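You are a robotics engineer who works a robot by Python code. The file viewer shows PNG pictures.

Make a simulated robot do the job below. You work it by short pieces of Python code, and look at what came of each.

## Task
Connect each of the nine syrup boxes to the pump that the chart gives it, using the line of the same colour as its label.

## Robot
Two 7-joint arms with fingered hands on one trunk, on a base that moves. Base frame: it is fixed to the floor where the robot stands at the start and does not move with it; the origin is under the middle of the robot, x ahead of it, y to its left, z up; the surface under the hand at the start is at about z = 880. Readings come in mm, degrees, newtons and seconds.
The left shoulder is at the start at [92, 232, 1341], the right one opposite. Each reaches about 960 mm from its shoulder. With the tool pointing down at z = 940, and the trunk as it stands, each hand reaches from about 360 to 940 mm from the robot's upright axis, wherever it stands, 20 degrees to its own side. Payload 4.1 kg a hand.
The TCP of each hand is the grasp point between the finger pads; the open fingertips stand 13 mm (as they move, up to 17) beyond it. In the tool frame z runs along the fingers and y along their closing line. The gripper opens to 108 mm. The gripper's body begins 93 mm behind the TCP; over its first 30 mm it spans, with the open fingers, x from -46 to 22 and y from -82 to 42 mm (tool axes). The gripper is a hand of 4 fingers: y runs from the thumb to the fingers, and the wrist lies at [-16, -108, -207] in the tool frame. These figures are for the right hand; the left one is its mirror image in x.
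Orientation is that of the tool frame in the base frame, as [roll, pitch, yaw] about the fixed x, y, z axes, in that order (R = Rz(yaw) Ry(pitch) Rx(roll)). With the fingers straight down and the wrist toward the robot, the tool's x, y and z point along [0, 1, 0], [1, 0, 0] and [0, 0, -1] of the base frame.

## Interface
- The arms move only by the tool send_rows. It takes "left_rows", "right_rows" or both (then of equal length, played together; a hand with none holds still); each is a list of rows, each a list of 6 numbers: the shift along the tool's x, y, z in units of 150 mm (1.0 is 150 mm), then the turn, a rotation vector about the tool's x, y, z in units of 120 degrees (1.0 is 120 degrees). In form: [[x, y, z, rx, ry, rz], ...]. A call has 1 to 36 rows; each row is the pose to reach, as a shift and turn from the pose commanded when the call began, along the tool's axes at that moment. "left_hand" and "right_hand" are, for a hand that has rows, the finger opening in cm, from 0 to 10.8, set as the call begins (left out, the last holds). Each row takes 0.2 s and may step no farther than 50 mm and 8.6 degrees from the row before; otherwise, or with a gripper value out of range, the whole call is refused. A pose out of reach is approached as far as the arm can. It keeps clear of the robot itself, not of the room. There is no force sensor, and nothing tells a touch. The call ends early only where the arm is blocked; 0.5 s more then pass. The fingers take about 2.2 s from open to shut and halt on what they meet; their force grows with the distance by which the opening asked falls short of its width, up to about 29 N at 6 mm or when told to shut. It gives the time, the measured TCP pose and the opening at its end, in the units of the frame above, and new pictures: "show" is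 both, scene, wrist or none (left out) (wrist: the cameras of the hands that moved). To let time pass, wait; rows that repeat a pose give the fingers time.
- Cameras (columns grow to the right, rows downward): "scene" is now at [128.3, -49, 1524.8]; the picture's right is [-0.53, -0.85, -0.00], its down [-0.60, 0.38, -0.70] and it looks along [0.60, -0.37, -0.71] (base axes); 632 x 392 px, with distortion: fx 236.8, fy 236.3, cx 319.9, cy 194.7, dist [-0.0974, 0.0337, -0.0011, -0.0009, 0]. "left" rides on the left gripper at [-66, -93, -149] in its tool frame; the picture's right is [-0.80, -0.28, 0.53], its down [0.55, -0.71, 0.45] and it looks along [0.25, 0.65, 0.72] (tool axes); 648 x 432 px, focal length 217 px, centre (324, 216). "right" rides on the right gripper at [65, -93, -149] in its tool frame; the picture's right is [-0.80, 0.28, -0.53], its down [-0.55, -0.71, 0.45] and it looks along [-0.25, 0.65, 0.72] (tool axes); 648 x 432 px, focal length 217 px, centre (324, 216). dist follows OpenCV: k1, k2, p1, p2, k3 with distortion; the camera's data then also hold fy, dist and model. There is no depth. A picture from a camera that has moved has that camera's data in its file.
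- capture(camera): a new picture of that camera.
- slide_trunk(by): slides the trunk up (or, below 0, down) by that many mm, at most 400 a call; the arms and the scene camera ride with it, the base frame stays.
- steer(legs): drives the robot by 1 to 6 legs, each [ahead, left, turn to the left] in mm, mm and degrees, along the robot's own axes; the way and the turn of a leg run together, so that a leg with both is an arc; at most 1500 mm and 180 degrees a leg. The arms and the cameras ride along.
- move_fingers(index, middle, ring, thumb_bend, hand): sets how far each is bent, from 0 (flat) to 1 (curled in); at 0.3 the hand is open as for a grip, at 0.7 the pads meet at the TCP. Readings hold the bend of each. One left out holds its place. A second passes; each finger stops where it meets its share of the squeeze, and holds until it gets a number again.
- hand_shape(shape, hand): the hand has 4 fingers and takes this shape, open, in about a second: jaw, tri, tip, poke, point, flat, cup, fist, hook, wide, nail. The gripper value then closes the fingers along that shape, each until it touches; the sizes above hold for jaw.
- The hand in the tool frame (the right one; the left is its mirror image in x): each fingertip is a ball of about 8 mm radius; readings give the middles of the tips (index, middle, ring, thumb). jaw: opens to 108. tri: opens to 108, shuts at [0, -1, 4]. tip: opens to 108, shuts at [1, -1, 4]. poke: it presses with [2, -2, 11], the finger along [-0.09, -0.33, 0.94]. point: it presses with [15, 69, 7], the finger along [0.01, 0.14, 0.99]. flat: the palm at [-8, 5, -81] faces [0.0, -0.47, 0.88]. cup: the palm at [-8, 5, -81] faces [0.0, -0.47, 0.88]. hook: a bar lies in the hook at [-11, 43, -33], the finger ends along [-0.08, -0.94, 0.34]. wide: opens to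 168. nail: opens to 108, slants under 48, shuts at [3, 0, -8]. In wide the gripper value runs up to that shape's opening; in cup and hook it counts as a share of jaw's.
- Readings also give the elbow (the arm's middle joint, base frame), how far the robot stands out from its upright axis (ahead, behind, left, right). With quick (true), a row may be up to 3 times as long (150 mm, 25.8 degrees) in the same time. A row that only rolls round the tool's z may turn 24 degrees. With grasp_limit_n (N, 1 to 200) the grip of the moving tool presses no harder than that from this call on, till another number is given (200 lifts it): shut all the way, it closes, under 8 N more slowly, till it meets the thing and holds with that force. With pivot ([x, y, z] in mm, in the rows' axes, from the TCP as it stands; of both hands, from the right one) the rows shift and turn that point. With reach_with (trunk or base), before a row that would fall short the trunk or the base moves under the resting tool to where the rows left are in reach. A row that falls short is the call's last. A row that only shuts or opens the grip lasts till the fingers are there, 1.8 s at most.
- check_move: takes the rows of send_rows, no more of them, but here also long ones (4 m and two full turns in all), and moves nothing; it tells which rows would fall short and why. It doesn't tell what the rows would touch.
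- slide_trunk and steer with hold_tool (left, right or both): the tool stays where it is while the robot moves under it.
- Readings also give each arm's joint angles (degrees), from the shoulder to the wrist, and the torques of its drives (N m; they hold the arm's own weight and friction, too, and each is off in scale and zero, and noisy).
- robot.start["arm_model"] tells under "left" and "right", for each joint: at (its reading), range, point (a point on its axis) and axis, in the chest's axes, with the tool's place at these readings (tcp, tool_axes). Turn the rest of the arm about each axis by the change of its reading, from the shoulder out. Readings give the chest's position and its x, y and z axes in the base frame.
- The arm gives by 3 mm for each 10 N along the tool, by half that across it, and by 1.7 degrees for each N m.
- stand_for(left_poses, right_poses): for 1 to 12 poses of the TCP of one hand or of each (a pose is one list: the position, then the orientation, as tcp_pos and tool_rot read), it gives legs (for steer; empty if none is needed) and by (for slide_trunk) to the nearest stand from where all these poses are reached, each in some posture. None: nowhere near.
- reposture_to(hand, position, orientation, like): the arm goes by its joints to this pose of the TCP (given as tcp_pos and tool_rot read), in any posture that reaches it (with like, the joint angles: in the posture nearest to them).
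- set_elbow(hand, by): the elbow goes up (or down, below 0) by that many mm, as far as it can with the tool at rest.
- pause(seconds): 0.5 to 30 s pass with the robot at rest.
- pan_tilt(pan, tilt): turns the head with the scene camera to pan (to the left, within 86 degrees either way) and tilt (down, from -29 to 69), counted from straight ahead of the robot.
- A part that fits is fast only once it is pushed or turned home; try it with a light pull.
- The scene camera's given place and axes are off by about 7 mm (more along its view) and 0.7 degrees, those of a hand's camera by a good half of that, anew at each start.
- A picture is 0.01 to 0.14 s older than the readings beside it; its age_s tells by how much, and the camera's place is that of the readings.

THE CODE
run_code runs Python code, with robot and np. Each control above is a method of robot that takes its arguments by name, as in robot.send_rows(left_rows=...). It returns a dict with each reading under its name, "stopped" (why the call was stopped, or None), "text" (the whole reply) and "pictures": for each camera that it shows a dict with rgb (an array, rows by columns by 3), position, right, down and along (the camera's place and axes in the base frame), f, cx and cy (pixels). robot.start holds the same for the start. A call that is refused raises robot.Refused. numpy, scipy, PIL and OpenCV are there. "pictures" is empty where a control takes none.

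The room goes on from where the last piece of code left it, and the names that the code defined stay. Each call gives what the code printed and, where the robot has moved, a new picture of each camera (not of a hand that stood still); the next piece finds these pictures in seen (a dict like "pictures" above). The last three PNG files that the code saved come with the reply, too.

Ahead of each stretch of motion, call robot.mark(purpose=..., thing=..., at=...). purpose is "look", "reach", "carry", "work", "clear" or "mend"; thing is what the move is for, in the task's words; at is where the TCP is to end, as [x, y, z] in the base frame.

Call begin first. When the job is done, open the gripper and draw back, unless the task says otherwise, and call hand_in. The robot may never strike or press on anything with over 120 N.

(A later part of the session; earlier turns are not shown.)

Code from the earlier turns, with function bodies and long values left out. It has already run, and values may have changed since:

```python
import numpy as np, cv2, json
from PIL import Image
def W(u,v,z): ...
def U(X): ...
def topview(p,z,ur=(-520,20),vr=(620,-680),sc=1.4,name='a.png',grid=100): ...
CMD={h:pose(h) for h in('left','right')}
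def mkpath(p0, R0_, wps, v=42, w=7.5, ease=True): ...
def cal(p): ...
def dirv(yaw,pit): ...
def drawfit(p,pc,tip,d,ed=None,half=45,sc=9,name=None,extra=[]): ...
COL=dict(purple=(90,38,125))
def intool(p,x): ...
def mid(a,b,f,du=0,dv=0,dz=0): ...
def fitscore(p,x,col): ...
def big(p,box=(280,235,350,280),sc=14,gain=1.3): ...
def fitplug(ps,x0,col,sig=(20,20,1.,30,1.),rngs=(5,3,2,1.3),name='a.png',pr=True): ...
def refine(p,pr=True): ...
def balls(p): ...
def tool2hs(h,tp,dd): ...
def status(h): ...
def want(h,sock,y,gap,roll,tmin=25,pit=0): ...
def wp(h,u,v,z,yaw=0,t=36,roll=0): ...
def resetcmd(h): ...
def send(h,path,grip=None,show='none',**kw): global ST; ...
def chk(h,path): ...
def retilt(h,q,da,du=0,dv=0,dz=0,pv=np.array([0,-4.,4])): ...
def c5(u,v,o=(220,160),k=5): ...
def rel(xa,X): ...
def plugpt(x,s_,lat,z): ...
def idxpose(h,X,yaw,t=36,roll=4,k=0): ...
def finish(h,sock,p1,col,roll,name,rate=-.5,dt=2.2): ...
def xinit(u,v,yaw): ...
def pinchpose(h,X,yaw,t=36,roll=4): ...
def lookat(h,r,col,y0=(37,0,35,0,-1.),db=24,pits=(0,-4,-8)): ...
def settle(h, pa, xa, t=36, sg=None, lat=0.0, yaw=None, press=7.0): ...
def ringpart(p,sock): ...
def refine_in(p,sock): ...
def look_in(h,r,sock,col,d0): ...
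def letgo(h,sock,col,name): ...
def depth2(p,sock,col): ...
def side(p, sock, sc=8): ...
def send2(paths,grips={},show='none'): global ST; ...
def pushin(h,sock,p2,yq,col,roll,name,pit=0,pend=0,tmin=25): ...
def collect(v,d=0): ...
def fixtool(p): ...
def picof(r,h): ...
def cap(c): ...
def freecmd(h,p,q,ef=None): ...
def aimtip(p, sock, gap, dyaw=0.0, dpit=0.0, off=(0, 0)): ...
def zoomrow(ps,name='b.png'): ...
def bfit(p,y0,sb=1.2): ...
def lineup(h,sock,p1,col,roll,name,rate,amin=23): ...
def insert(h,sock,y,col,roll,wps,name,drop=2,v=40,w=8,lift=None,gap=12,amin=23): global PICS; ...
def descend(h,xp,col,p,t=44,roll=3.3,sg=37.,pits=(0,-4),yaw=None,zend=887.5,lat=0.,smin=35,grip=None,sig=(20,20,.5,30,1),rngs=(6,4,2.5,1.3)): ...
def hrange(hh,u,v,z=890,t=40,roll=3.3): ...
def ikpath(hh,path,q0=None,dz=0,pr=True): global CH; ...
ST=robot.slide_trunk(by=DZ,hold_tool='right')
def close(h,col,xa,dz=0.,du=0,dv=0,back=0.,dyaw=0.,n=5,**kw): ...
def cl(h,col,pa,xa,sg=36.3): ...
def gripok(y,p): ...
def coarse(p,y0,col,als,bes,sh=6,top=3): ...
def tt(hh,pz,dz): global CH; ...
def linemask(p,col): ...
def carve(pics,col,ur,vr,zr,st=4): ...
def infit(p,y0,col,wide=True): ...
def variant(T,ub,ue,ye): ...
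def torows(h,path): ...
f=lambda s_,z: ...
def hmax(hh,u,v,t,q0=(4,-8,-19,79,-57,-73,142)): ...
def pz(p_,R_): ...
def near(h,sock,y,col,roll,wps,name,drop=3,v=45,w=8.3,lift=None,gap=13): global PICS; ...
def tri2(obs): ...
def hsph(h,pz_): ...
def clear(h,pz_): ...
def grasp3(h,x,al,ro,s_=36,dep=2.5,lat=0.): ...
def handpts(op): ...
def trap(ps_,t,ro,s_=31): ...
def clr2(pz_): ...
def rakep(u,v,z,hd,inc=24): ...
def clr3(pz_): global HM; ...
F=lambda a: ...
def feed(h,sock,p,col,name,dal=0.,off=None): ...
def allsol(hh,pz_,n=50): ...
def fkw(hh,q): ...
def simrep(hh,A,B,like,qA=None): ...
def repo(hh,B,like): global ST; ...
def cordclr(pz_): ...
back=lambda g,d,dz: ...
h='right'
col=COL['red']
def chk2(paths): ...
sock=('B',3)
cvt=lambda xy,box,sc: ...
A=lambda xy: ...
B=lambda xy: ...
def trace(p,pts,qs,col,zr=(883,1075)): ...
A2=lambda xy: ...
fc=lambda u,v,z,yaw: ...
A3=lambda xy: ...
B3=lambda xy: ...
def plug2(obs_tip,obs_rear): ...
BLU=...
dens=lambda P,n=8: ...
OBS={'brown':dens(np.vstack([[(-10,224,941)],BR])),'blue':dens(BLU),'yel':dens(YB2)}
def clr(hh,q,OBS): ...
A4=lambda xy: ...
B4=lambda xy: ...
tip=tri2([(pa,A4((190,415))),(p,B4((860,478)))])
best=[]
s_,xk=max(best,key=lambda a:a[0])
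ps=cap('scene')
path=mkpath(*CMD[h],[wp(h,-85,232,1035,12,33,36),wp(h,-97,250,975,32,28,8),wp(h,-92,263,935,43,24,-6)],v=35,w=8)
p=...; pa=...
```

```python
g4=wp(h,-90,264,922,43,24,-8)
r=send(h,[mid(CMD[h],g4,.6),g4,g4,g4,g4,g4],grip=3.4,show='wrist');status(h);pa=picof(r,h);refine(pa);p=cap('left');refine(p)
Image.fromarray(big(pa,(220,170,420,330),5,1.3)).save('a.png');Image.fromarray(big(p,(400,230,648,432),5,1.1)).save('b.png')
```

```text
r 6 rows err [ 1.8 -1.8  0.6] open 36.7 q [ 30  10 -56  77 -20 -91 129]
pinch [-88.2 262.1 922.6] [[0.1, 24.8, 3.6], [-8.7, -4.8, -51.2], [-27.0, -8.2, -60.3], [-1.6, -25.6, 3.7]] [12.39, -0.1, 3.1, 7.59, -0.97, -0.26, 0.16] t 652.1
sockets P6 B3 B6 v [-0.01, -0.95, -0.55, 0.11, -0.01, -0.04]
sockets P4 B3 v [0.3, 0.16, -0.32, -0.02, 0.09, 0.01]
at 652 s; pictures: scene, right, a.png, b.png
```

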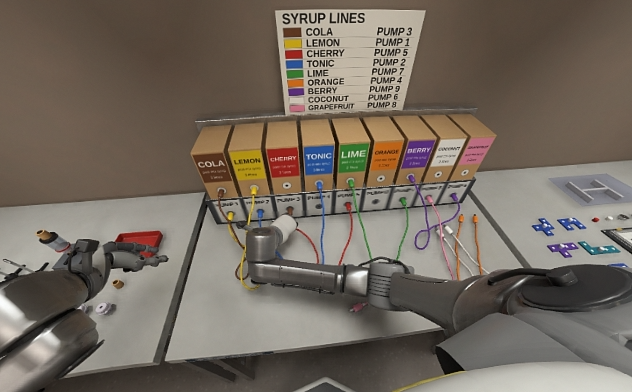

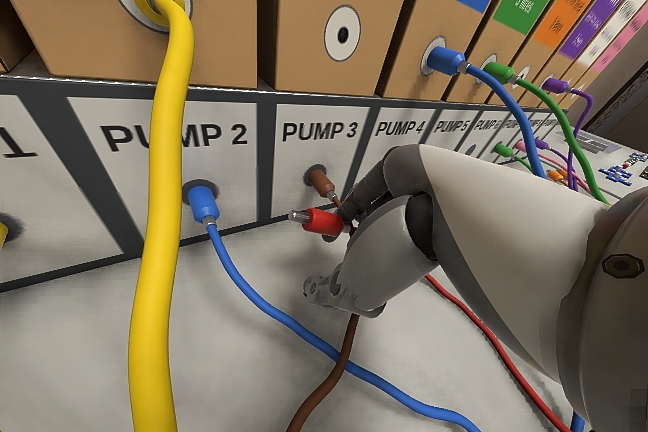

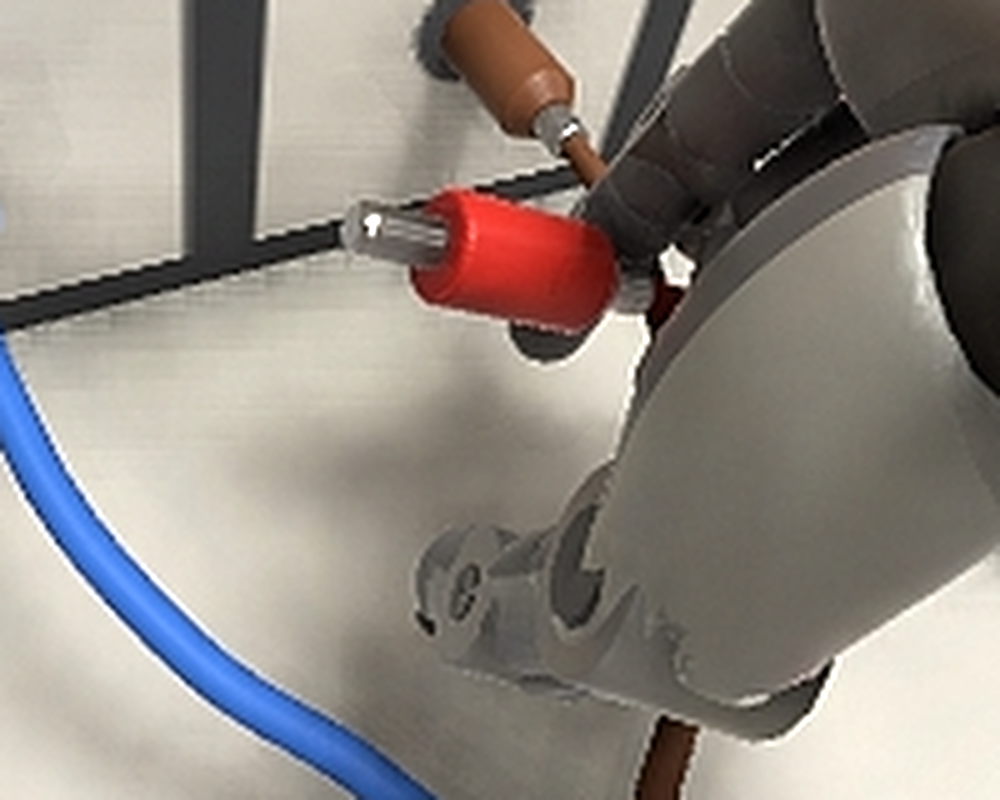

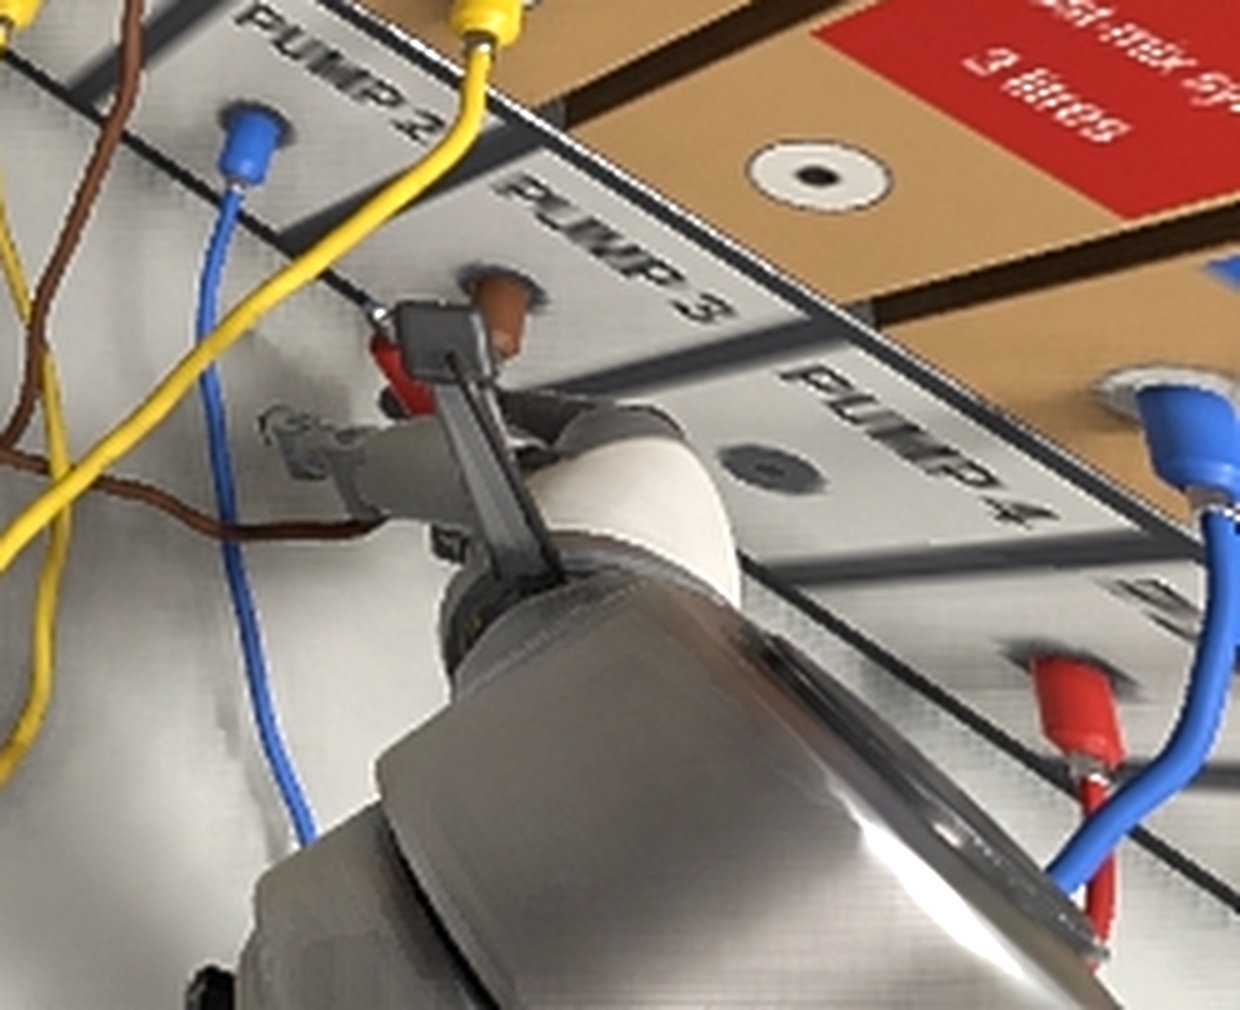

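```python
A5=lambda xy:cvt(xy,(220,170),5);B5=lambda xy:cvt(xy,(400,230),5)
tip=tri2([(pa,A5((352,227))),(p,B5((375,308)))]);print(U(tip));best=[]
for yw in(20,40,60):
  for pt in(0,20,40):
    x=fitplug([pa],np.r_[U(tip),yw,pt],col,sig=(5,5,5,20,20),rngs=(5,3,2,1.3),name=None,pr=False);best.append((fitscore(pa,x,col),x))
s_,xk=max(best,key=lambda a:a[0]);tp,dd=intool(pa,xk);print(s_,xk,'tool',tp,dd,'rear',tp-dd*45,tp-dd*60,tp-dd*75,U(W(*xk[:3])-dirv(*xk[3:])*55))
Image.fromarray(np.hstack([drawfit(q,cal(q),W(*xk[:3]),dirv(*xk[3:]),half=44,sc=7,extra=balls(pa)) for q in(pa,p)])).save('a.png')
ps=cap('scene');refine(ps);Image.fromarray(big(ps,(230,180,390,310),8,1.2)).save('b.png')
RD=trace(pa,[(430,280),(460,305),(490,335),(520,378),(550,412)],[ps],COL['red'],(884,960))
```

```text
[-77.4 292.5 972.2]
80.16375924325035 [-67.9 287.3 962.2  73.4  20.4] tool [ 44.8  -0.1 -19.9] [ 0.9 -0.4 -0. ] rear [  4.1  18.8 -17.7] [ -9.5  25.1 -17. ] [-23.1  31.4 -16.3] [-82.6 237.9 943.1]
sockets P4 P6 B3 B6 B8 B9 v [0.09, -0.01, 0.16, -0.0, 0.0, -0.0]
[]
[]
[]
[]
[]
at 652 s; pictures: a.png, b.png
```

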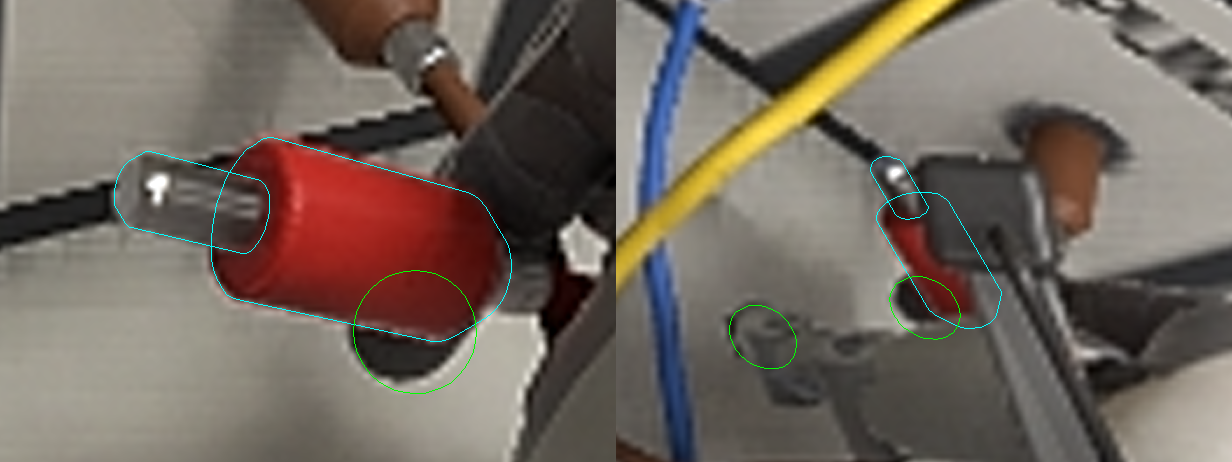

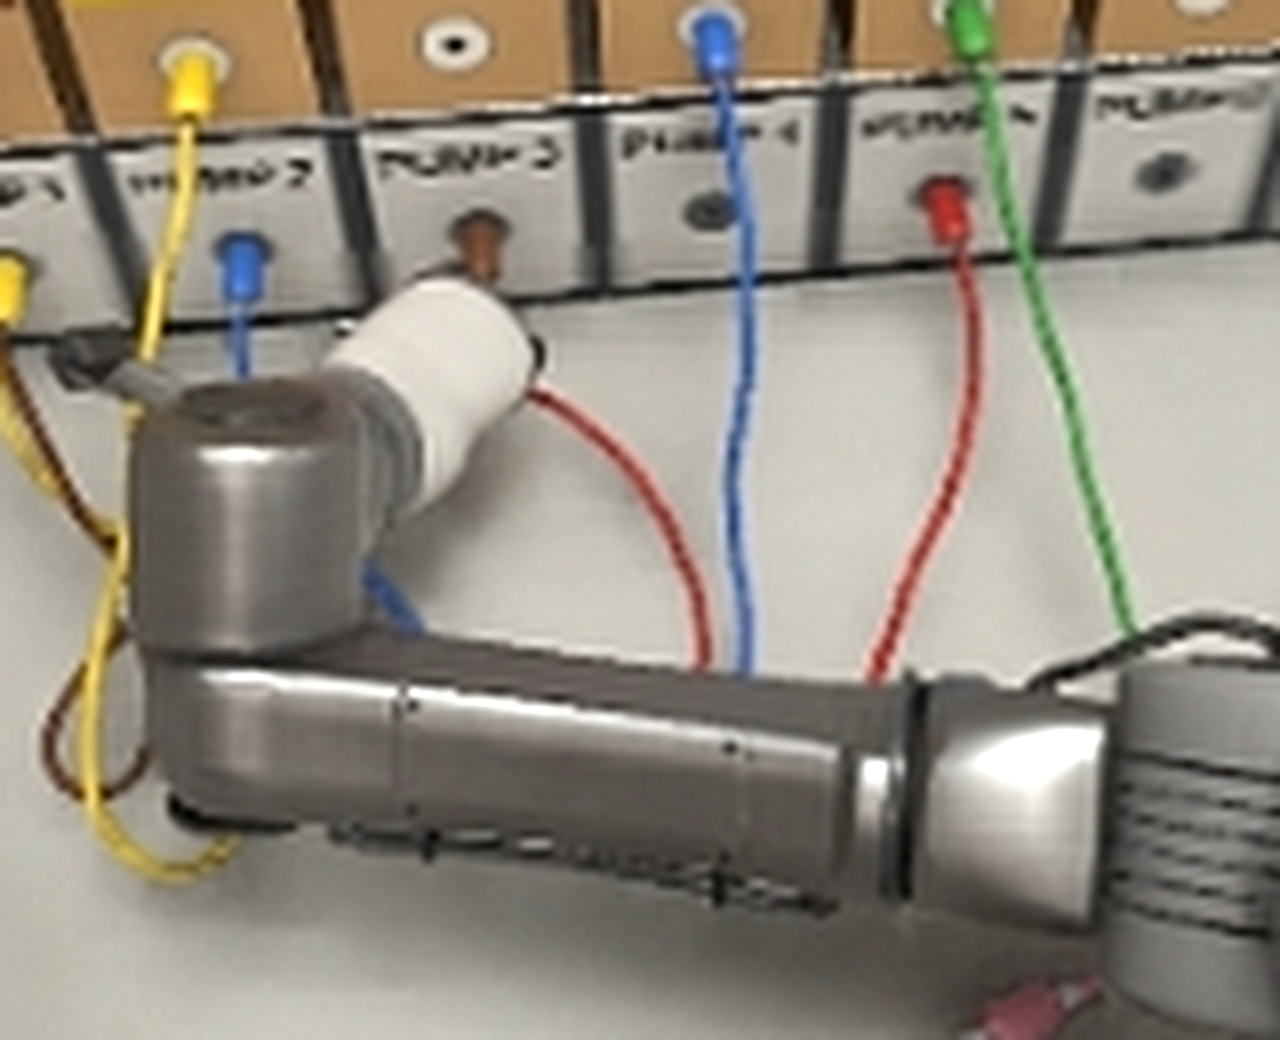

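```python
robot.mark(purpose='mend',thing='red line, free end',at=list(map(float,wp(h,-370,110,915,25,43,0)[0])))
r=send(h,[CMD[h]]*4,grip=0,show='wrist');status(h);pa=picof(r,h)
Image.fromarray(big(pa,(220,170,420,330),5,1.3)).save('a.png')
```

```text
r 4 rows err [ 1.8 -1.8  0.6] open 0.3 q [ 30  10 -56  77 -20 -91 129]
pinch [-88.2 262.1 922.6] [[1.2, 2.0, 4.7], [-9.0, -4.1, -58.4], [-26.8, -7.1, -67.5], [1.3, -8.2, 2.8]] [12.84, 0.06, 2.52, 7.08, -1.04, -0.16, 0.1] t 655.0
at 655 s; pictures: scene, right, a.png
```

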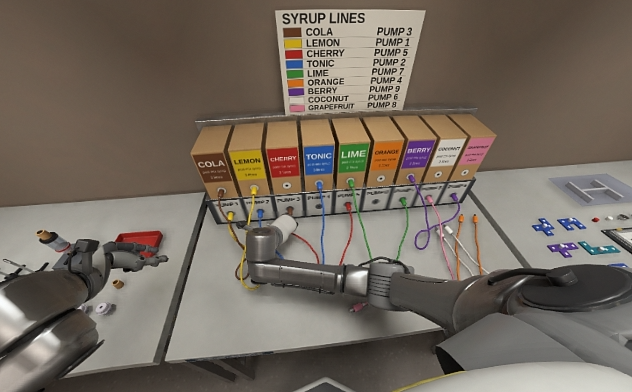

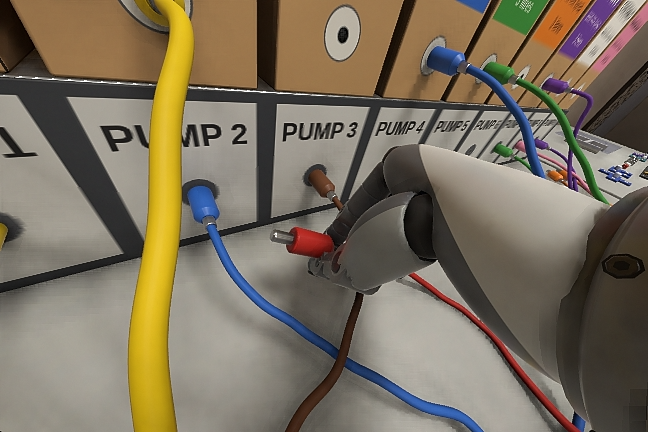

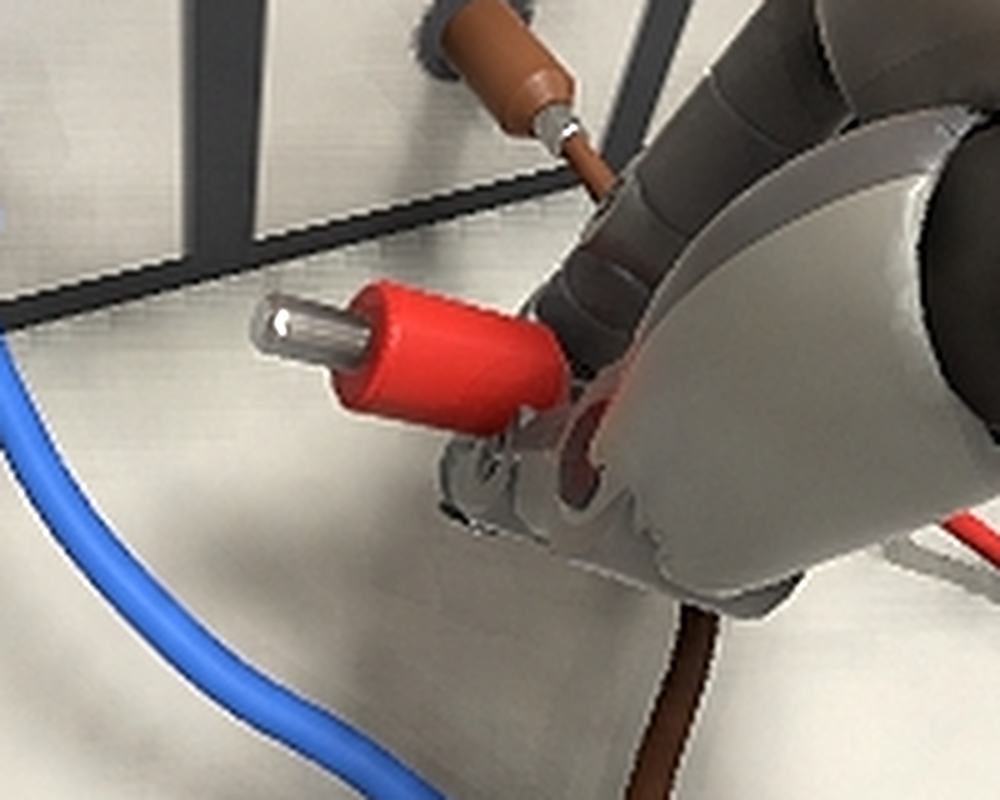

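```python
path=mkpath(*CMD[h],[wp(h,-97,255,950,42,26,-4),wp(h,-150,225,958,35,33,0),wp(h,-225,205,950,25,40,0)],v=30)
if chk(h,path):
    r=send(h,path,show='both');status(h);pa=picof(r,h);refine(pa);p=cap('left');refine(p)
    Image.fromarray(big(p,(400,230,648,432),5,1.1)).save('b.png')
```

```text
8 every row is in reach
r 8 rows err [ 0.5 -0.7  0. ] open 0.3 q [  10   12  -58  101  -38 -103  147]
pinch [-224.5  204.2  950. ] [[2.4, 0.5, 4.1], [-8.4, -2.1, -63.7], [-26.3, -4.4, -71.3], [0.8, -8.8, 3.9]] [6.08, -0.88, 1.87, 8.06, -1.05, -0.2, 0.06] t 658.3
sockets P4 P6 B3 B6 B8 v [0.18, -0.05, 0.14, -0.04, 0.01, 0.02]
sockets P4 B3 v [0.36, 0.2, -0.39, -0.02, 0.1, 0.02]
at 658 s; pictures: scene, right, b.png
```

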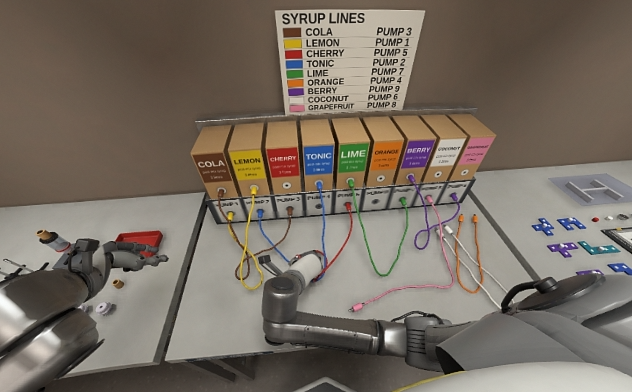

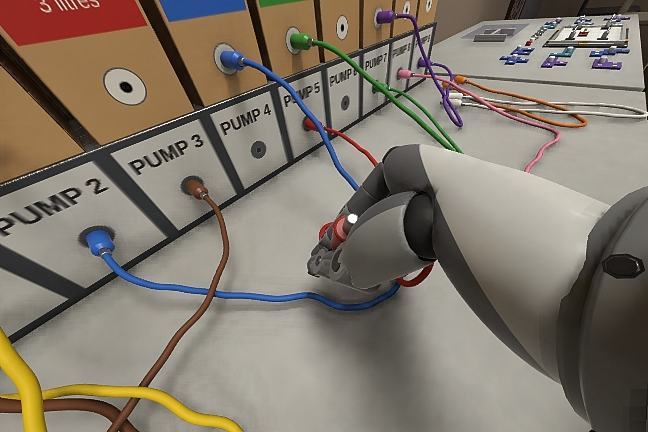

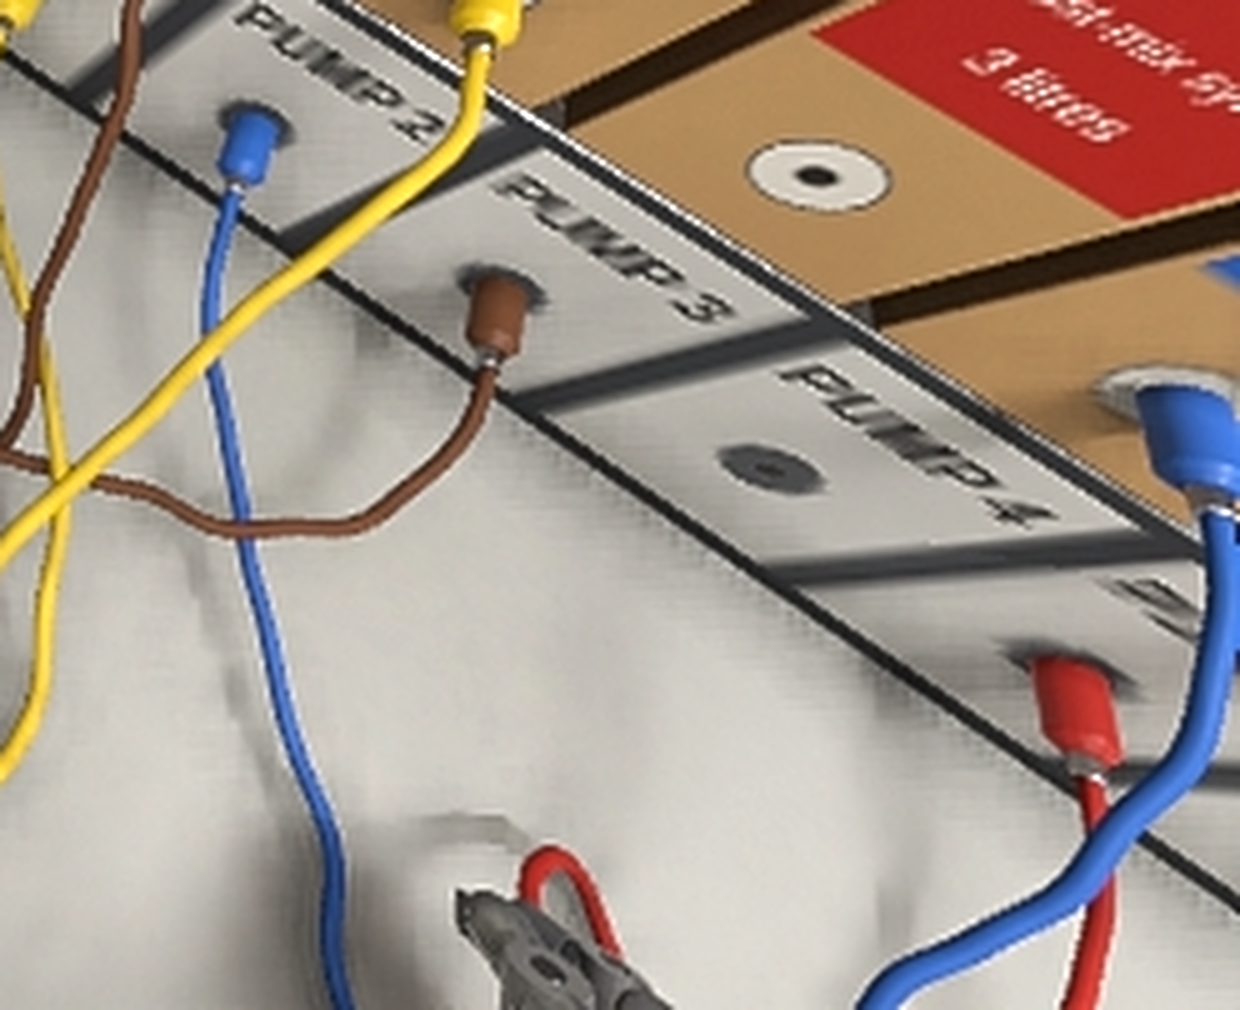

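```python
ps=cap('scene');refine(ps);Image.fromarray(big(ps,(240,190,400,330),8,1.2)).save('b.png');Image.fromarray(big(pa,(280,170,460,330),6,1.3)).save('a.png')
```

```text
sockets P4 P6 B3 B6 B8 B9 v [0.06, -0.0, 0.12, -0.01, 0.0, -0.0]
at 658 s; pictures: b.png, a.png
```

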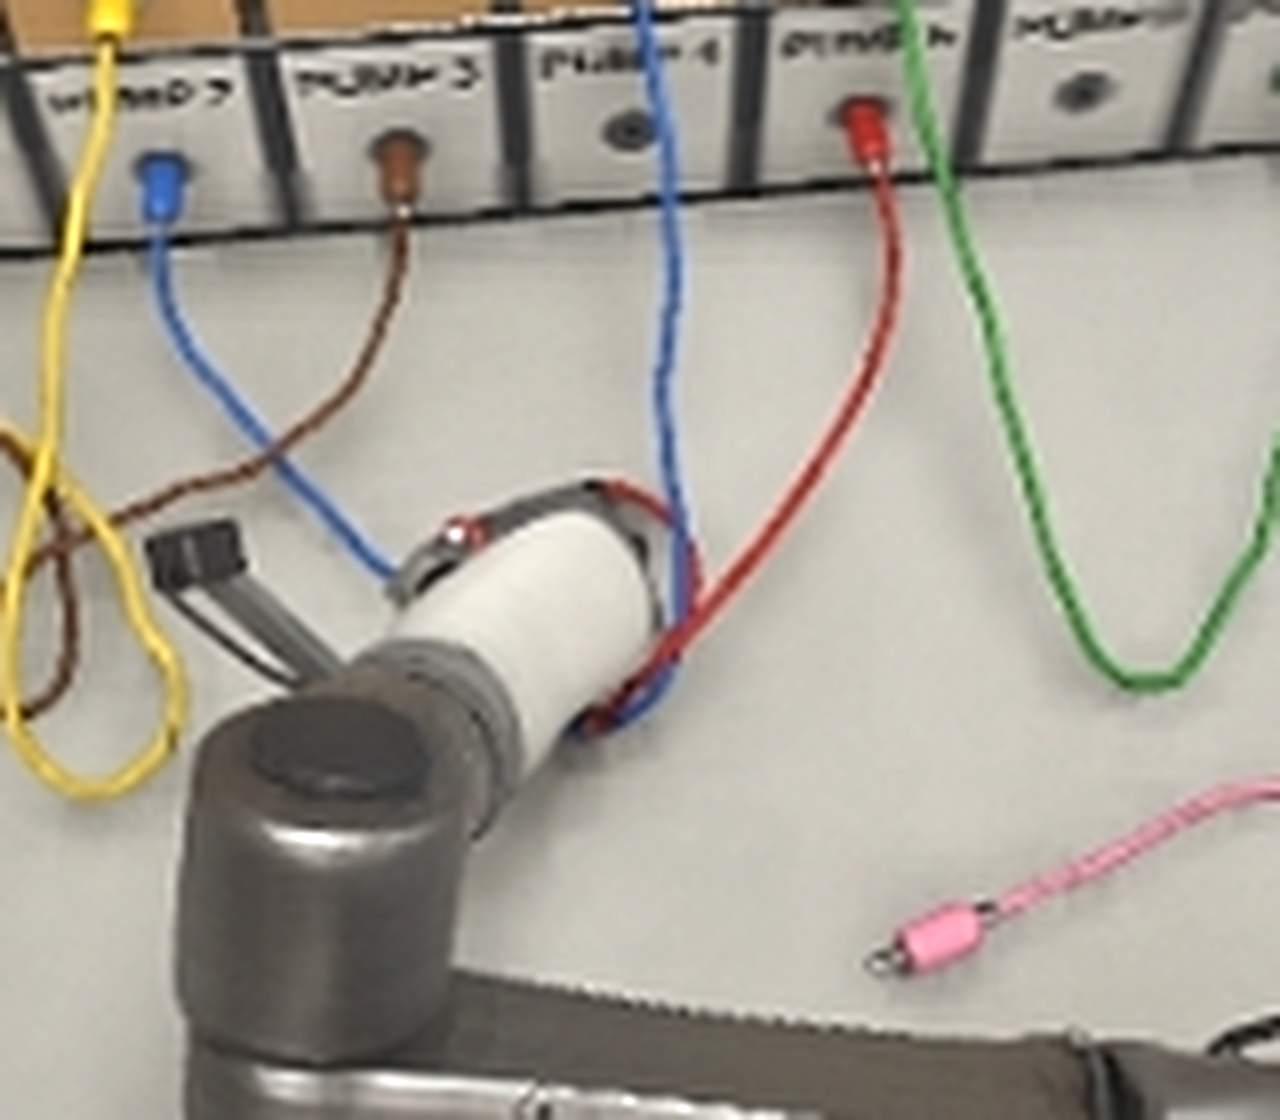

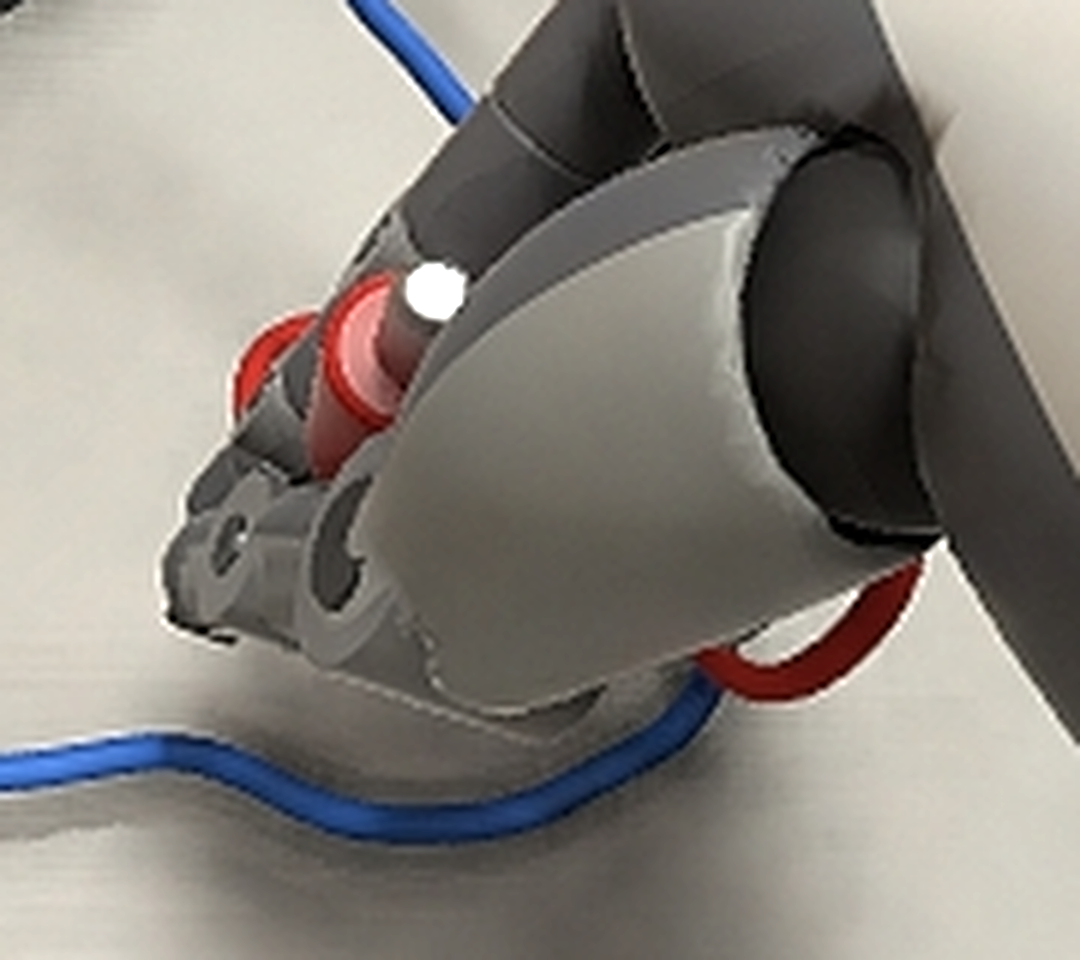

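```python
path=mkpath(*CMD[h],[wp(h,-160,232,975,33,34,0),wp(h,-105,268,975,42,28,0),wp(h,-90,280,950,46,26,0)],v=30)
if chk(h,path):
    r=send(h,path,show='both');status(h);pa=picof(r,h);refine(pa);p=cap('left');refine(p)
    ps=cap('scene');refine(ps);Image.fromarray(big(ps,(240,190,400,330),8,1.2)).save('b.png')
```

```text
8 every row is in reach
r 8 rows err [ 2.4 -1.5  0.6] open 0.3 q [ 30  12 -52  85 -14 -89 124]
pinch [-87.6 278.5 950.6] [[2.5, 4.6, 3.3], [-9.1, -3.8, -57.7], [-27.3, -5.4, -66.4], [0.4, -7.3, 3.5]] [12.07, 0.35, 3.03, 7.94, -1.1, 0.12, 0.09] t 660.4
sockets P6 B3 B6 v [0.81, -0.72, 0.2, 0.04, -0.04, -0.04]
sockets B3 v [0.32, 0.12, -0.38, -0.03, 0.1, 0.01]
sockets P4 P6 B3 B6 B8 B9 v [0.09, -0.01, 0.14, -0.0, 0.0, -0.0]
at 660 s; pictures: scene, right, b.png
```

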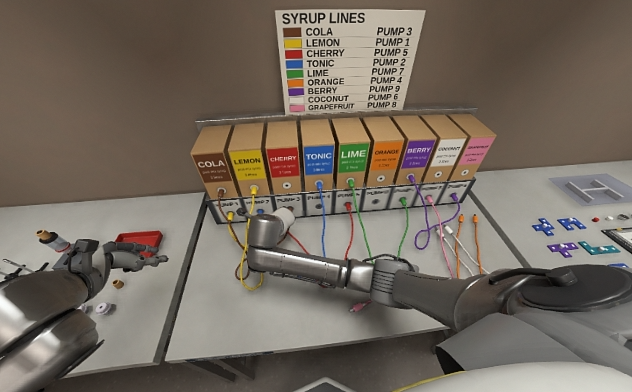

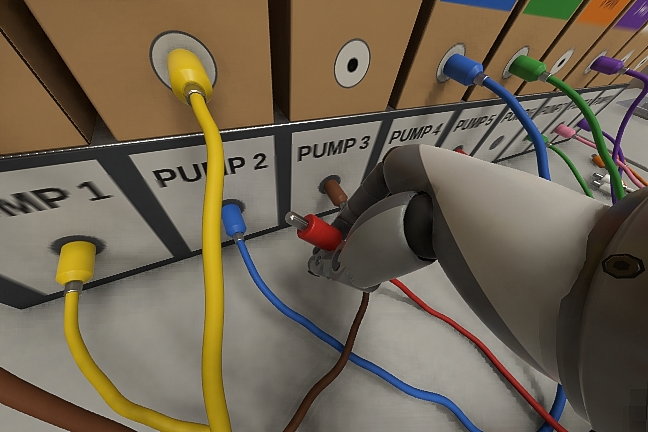

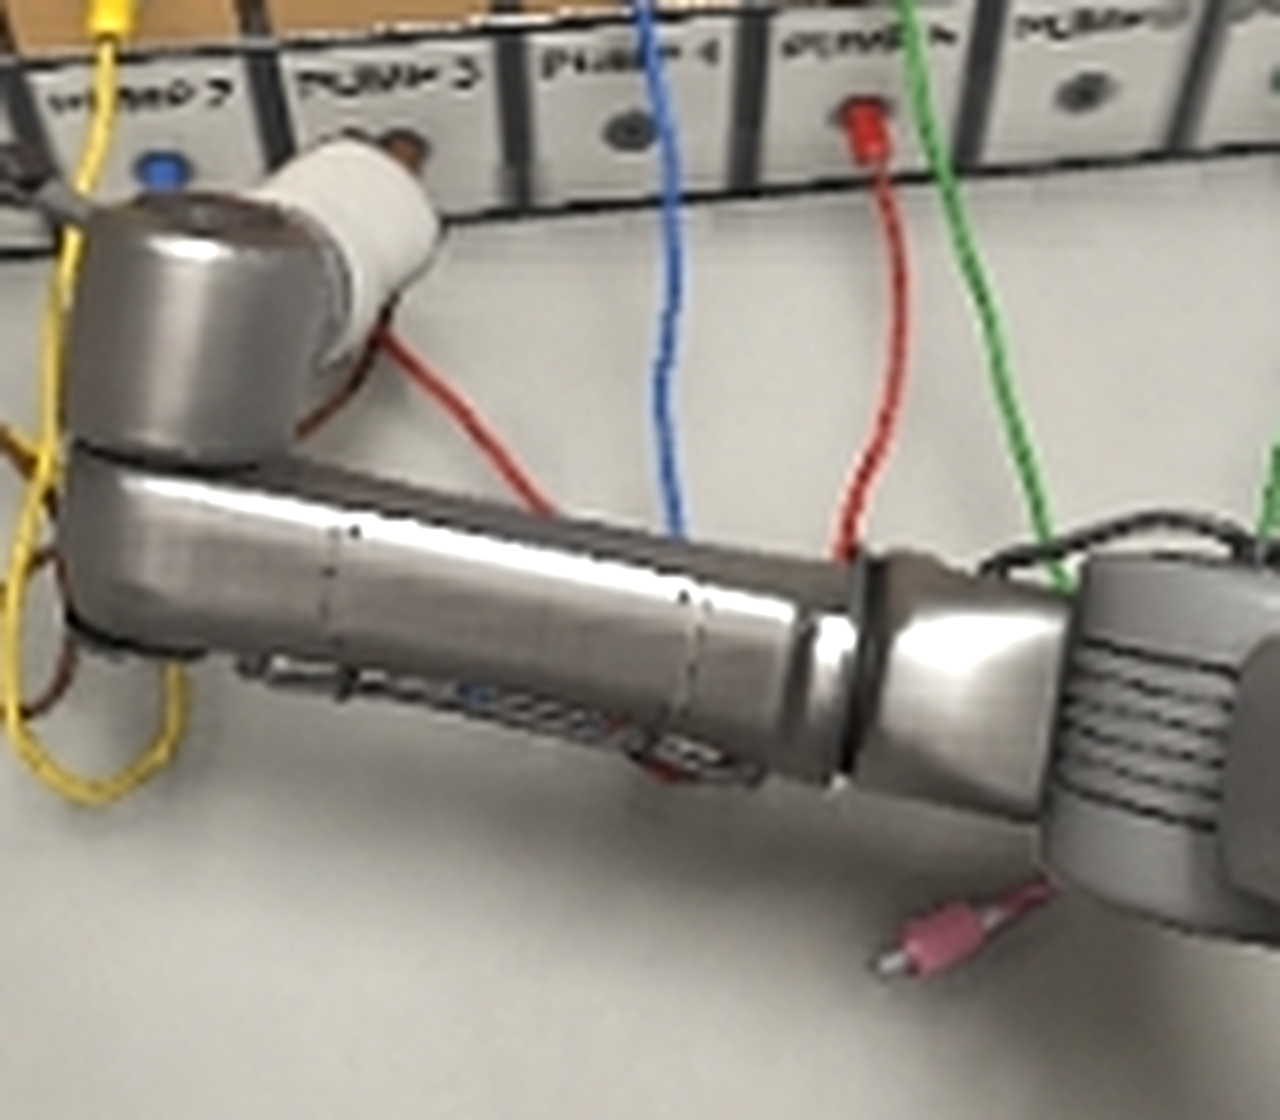

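```python
g4=wp(h,-88,273,920,45,24,-4)
r=send(h,[mid(CMD[h],g4,.5),g4]);r=send(h,[g4]*5,grip=3.2,show='wrist');status(h);pa=picof(r,h);refine(pa);p=cap('left');refine(p)
Image.fromarray(big(pa,(220,170,420,330),5,1.3)).save('a.png');Image.fromarray(big(p,(400,230,648,432),5,1.1)).save('b.png')
```

```text
r 2 rows err [ 2.1 -0.9 -0.6] open 0.3 q [ 31  11 -55  78 -16 -88 127]
r 5 rows err [ 1.7 -0.7 -0.5] open 30.6 q [ 31  11 -55  78 -16 -88 127]
pinch [-86.3 272.3 919.4] [[-0.2, 23.9, 4.2], [-10.9, -4.1, -51.2], [-26.8, -8.2, -60.1], [-1.6, -24.3, 3.2]] [12.37, -0.39, 2.78, 7.12, -1.04, -0.12, 0.2] t 663.5
sockets P6 B3 B6 v [0.06, -0.8, -0.48, 0.09, -0.01, -0.05]
sockets P4 B3 v [0.31, 0.16, -0.33, -0.02, 0.09, 0.01]
at 664 s; pictures: scene, right, a.png, b.png
```

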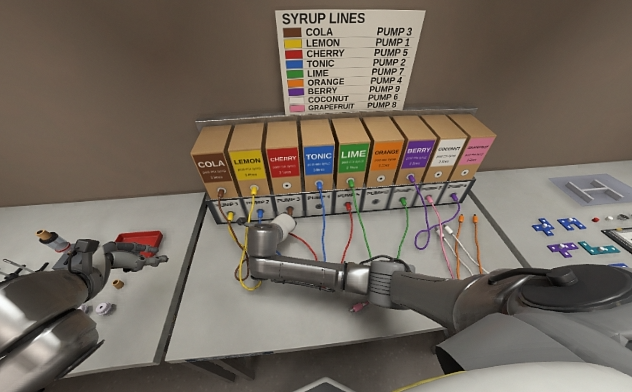

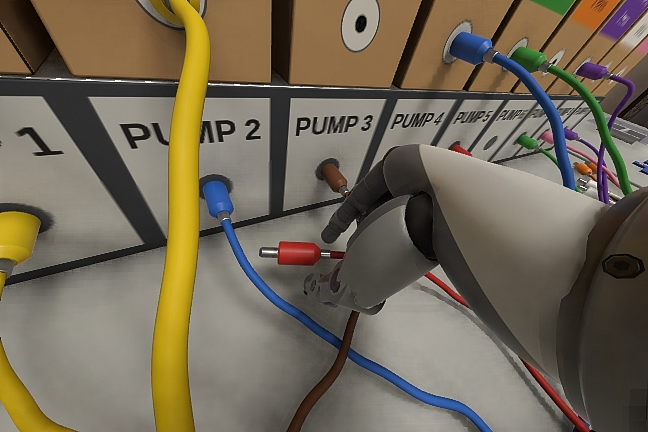

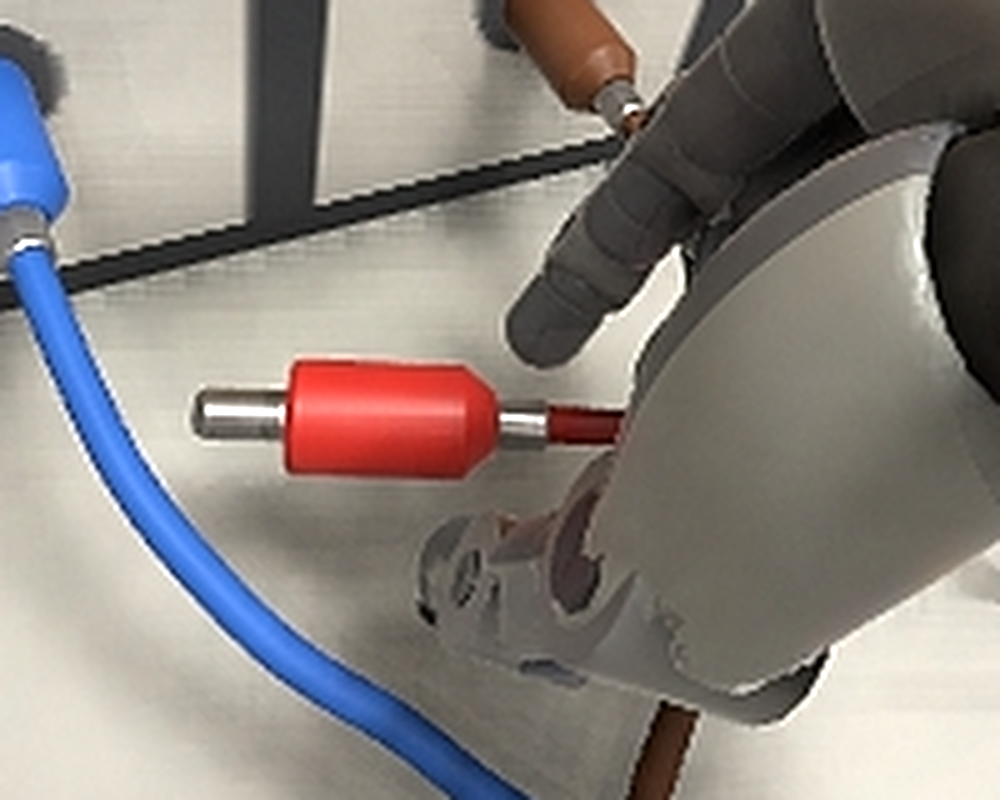

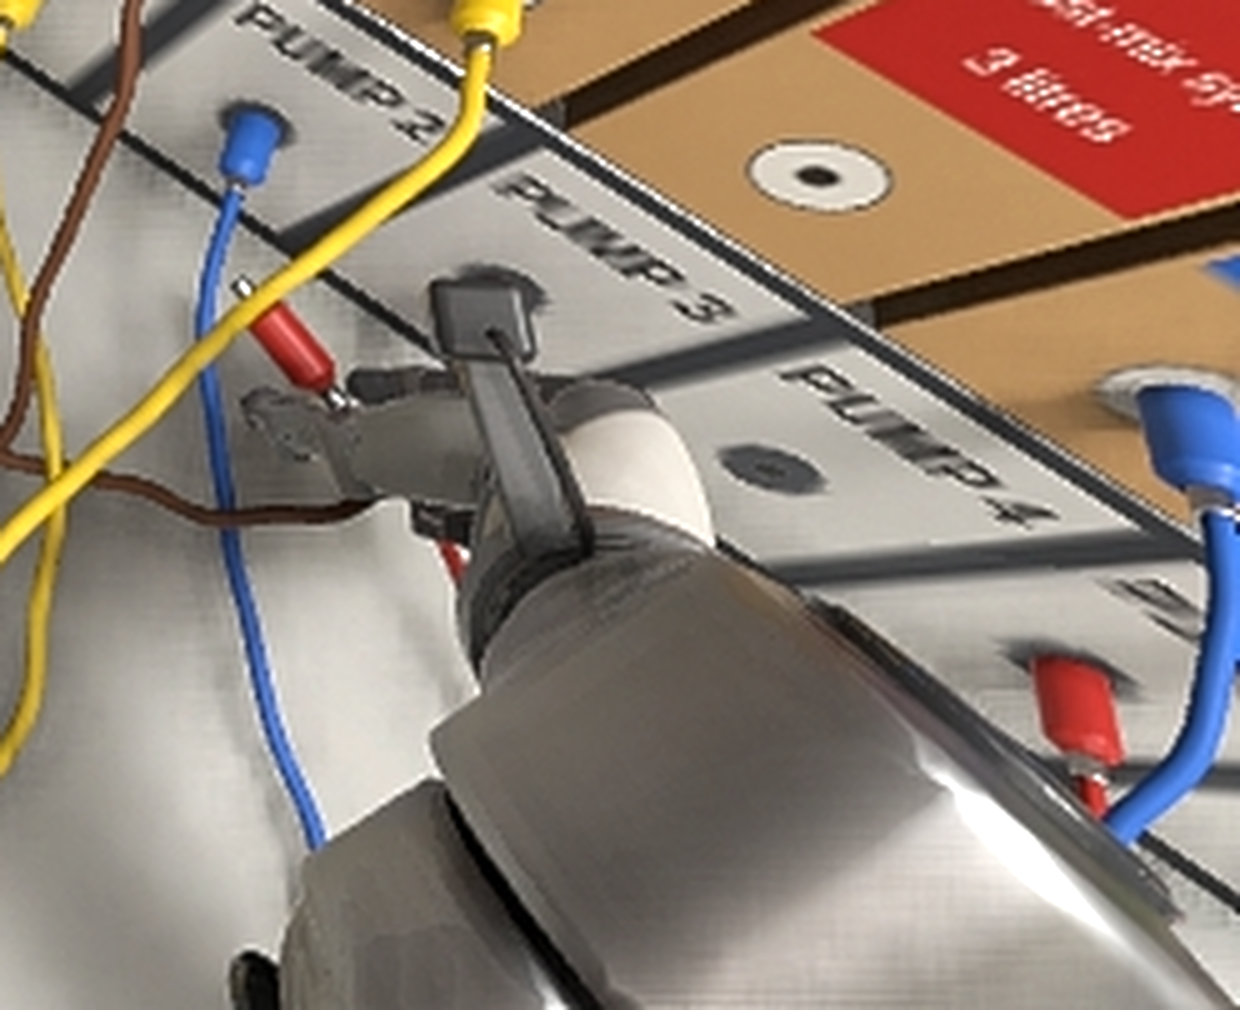

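```python
x0=plug2([(pa,A5((192,413))),(p,B5((236,281)))],[(pa,A5((548,425))),(p,B5((345,408)))])
xr=fitplug([pa,p],x0,col,sig=(10,10,10,20,20),rngs=(3,2,1.3,1.3),name='a.png');print(U(W(*xr[:3])-dirv(*xr[3:])*36),tool2hs(h,*intool(pa,xr)))
x1=fitplug([pa],xr,col,sig=(10,10,10,20,20),rngs=(2,1.3,1.3),name=None);print('right only',tool2hs(h,*intool(pa,x1)))
OBS['blue']=dens(np.vstack([trace(pa,[A5(a) for a in[(30,270),(70,380),(140,510),(230,625),(350,700),(480,785)]],[p],COL['blue'],(890,945)),BLU[5:]]))
for al in(37,40,43):
  for ro in(-10,-4):
    g3=grasp3(h,xr,al,ro,35,.8);print(al,ro,clr(h,g3,OBS),tt(h,g3,0))
```

```text
plug [-64.6 317.9 925.3  62.8  -4.7] med 0.07 n 201
[-80.9 286.  928.3] [ 27.5 -18.   49.3  -3.9   9.6]
plug [-64.4 318.  925.   63.4  -4. ] med 0.12 n 149
right only [ 26.7 -18.6  49.8  -3.2   8.6]
[([-41, 335, 940], 0.7)]
[([-62, 334, 939], 0.8)]
[([-82, 331, 934], 0.8)]
[]
[([-113, 312, 920], 0.9)]
[([-129, 299, 914], 0.9)]
37 -10 {'brown': (18, 13), 'blue': (7, 1), 'yel': (59, 18), 'table': (35, 0), 'rack': (49, 6)} [ 16   3 -35  80 -36 -57 103] e0 m26
37 -4 {'brown': (15, 13), 'blue': (10, 0), 'yel': (60, 18), 'table': (38, 0), 'rack': (47, 7)} [ 17   3 -34  82 -28 -60 100] e0 m26
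40 -10 {'brown': (15, 13), 'blue': (7, 1), 'yel': (63, 18), 'table': (35, 0), 'rack': (50, 6)} [ 15   3 -33  80 -38 -53 104] e0 m26
40 -4 {'brown': (12, 13), 'blue': (10, 0), 'yel': (65, 18), 'table': (38, 0), 'rack': (48, 6)} [ 16   3 -33  82 -29 -57 102] e0 m26
43 -10 {'brown': (12, 13), 'blue': (7, 1), 'yel': (68, 18), 'table': (35, 0), 'rack': (50, 6)} [ 13   3 -32  80 -39 -49 106] e0 m26
43 -4 {'brown': (10, 13), 'blue': (10, 0), 'yel': (69, 3), 'table': (38, 0), 'rack': (48, 6)} [ 15   3 -32  82 -30 -53 103] e0 m26
at 664 s; pictures: a.png
```

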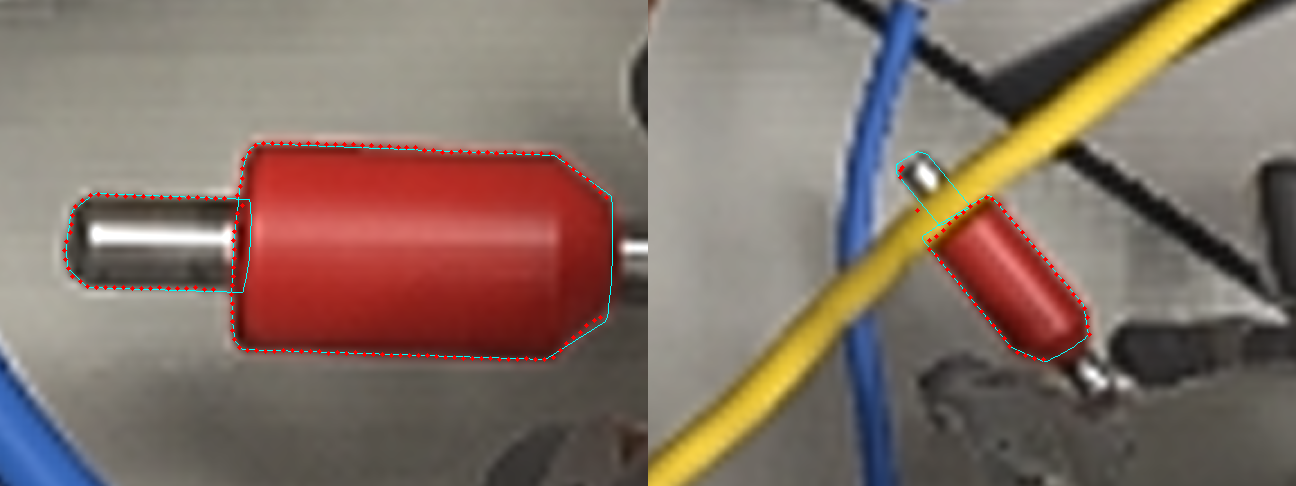

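```python
ef=np.array([1.7,-.9,.5]);g3=freecmd(h,pa,grasp3(h,xr,39,-7,35,.8,-.3),ef=ef)
path=mkpath(*CMD[h],[g3],v=15,w=6)
if chk(h,path):
    robot.mark(purpose='reach',thing='red line, free plug',at=list(map(float,g3[0])))
    r=send(h,path,grip=2.7,show='wrist');status(h);pa=picof(r,h);refine(pa);p=cap('left');refine(p)
    xa=fitplug([pa,p],xr,col,sig=(10,10,10,20,20),rngs=(6,4,3,2,1.3),name=None);print(tool2hs(h,*intool(pa,xa)))
    x1=fitplug([pa],xa,col,sig=(10,10,10,20,20),rngs=(2,1.3,1.3),name=None);print('right only',tool2hs(h,*intool(pa,x1)))
    Image.fromarray(np.hstack([drawfit(q,cal(q),W(*xa[:3]),dirv(*xa[3:]),half=44,sc=7,extra=balls(pa)) for q in(pa,p)])).save('a.png')
```

```text
6 every row is in reach
r 6 rows err [-0.2 -0.2  0.3] open 24.2 q [ 28  20 -60  84 -21 -67 127]
pinch [-84.5 288.8 926.4] [[0.1, 21.1, 4.8], [-9.6, -4.0, -50.8], [-26.8, -8.2, -60.1], [-1.0, -22.1, 3.1]] [11.33, 1.61, 3.37, 6.64, -1.0, 0.08, 0.17] t 665.1
sockets P6 B3 v [1.05, -0.48, -0.94, 0.08, 0.2, -0.02]
sockets P4 B3 v [0.34, 0.17, -0.36, -0.02, 0.09, 0.01]
plug [-65.9 318.  927.5  63.6  -3. ] med 0.1 n 181
[37.  -0.7 34.7  0.4  3. ]
plug [-66.  318.  927.6  63.7  -3. ] med 0.11 n 131
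right only [37.  -0.9 34.7  0.4  3.1]
at 665 s; pictures: scene, right, a.png
```

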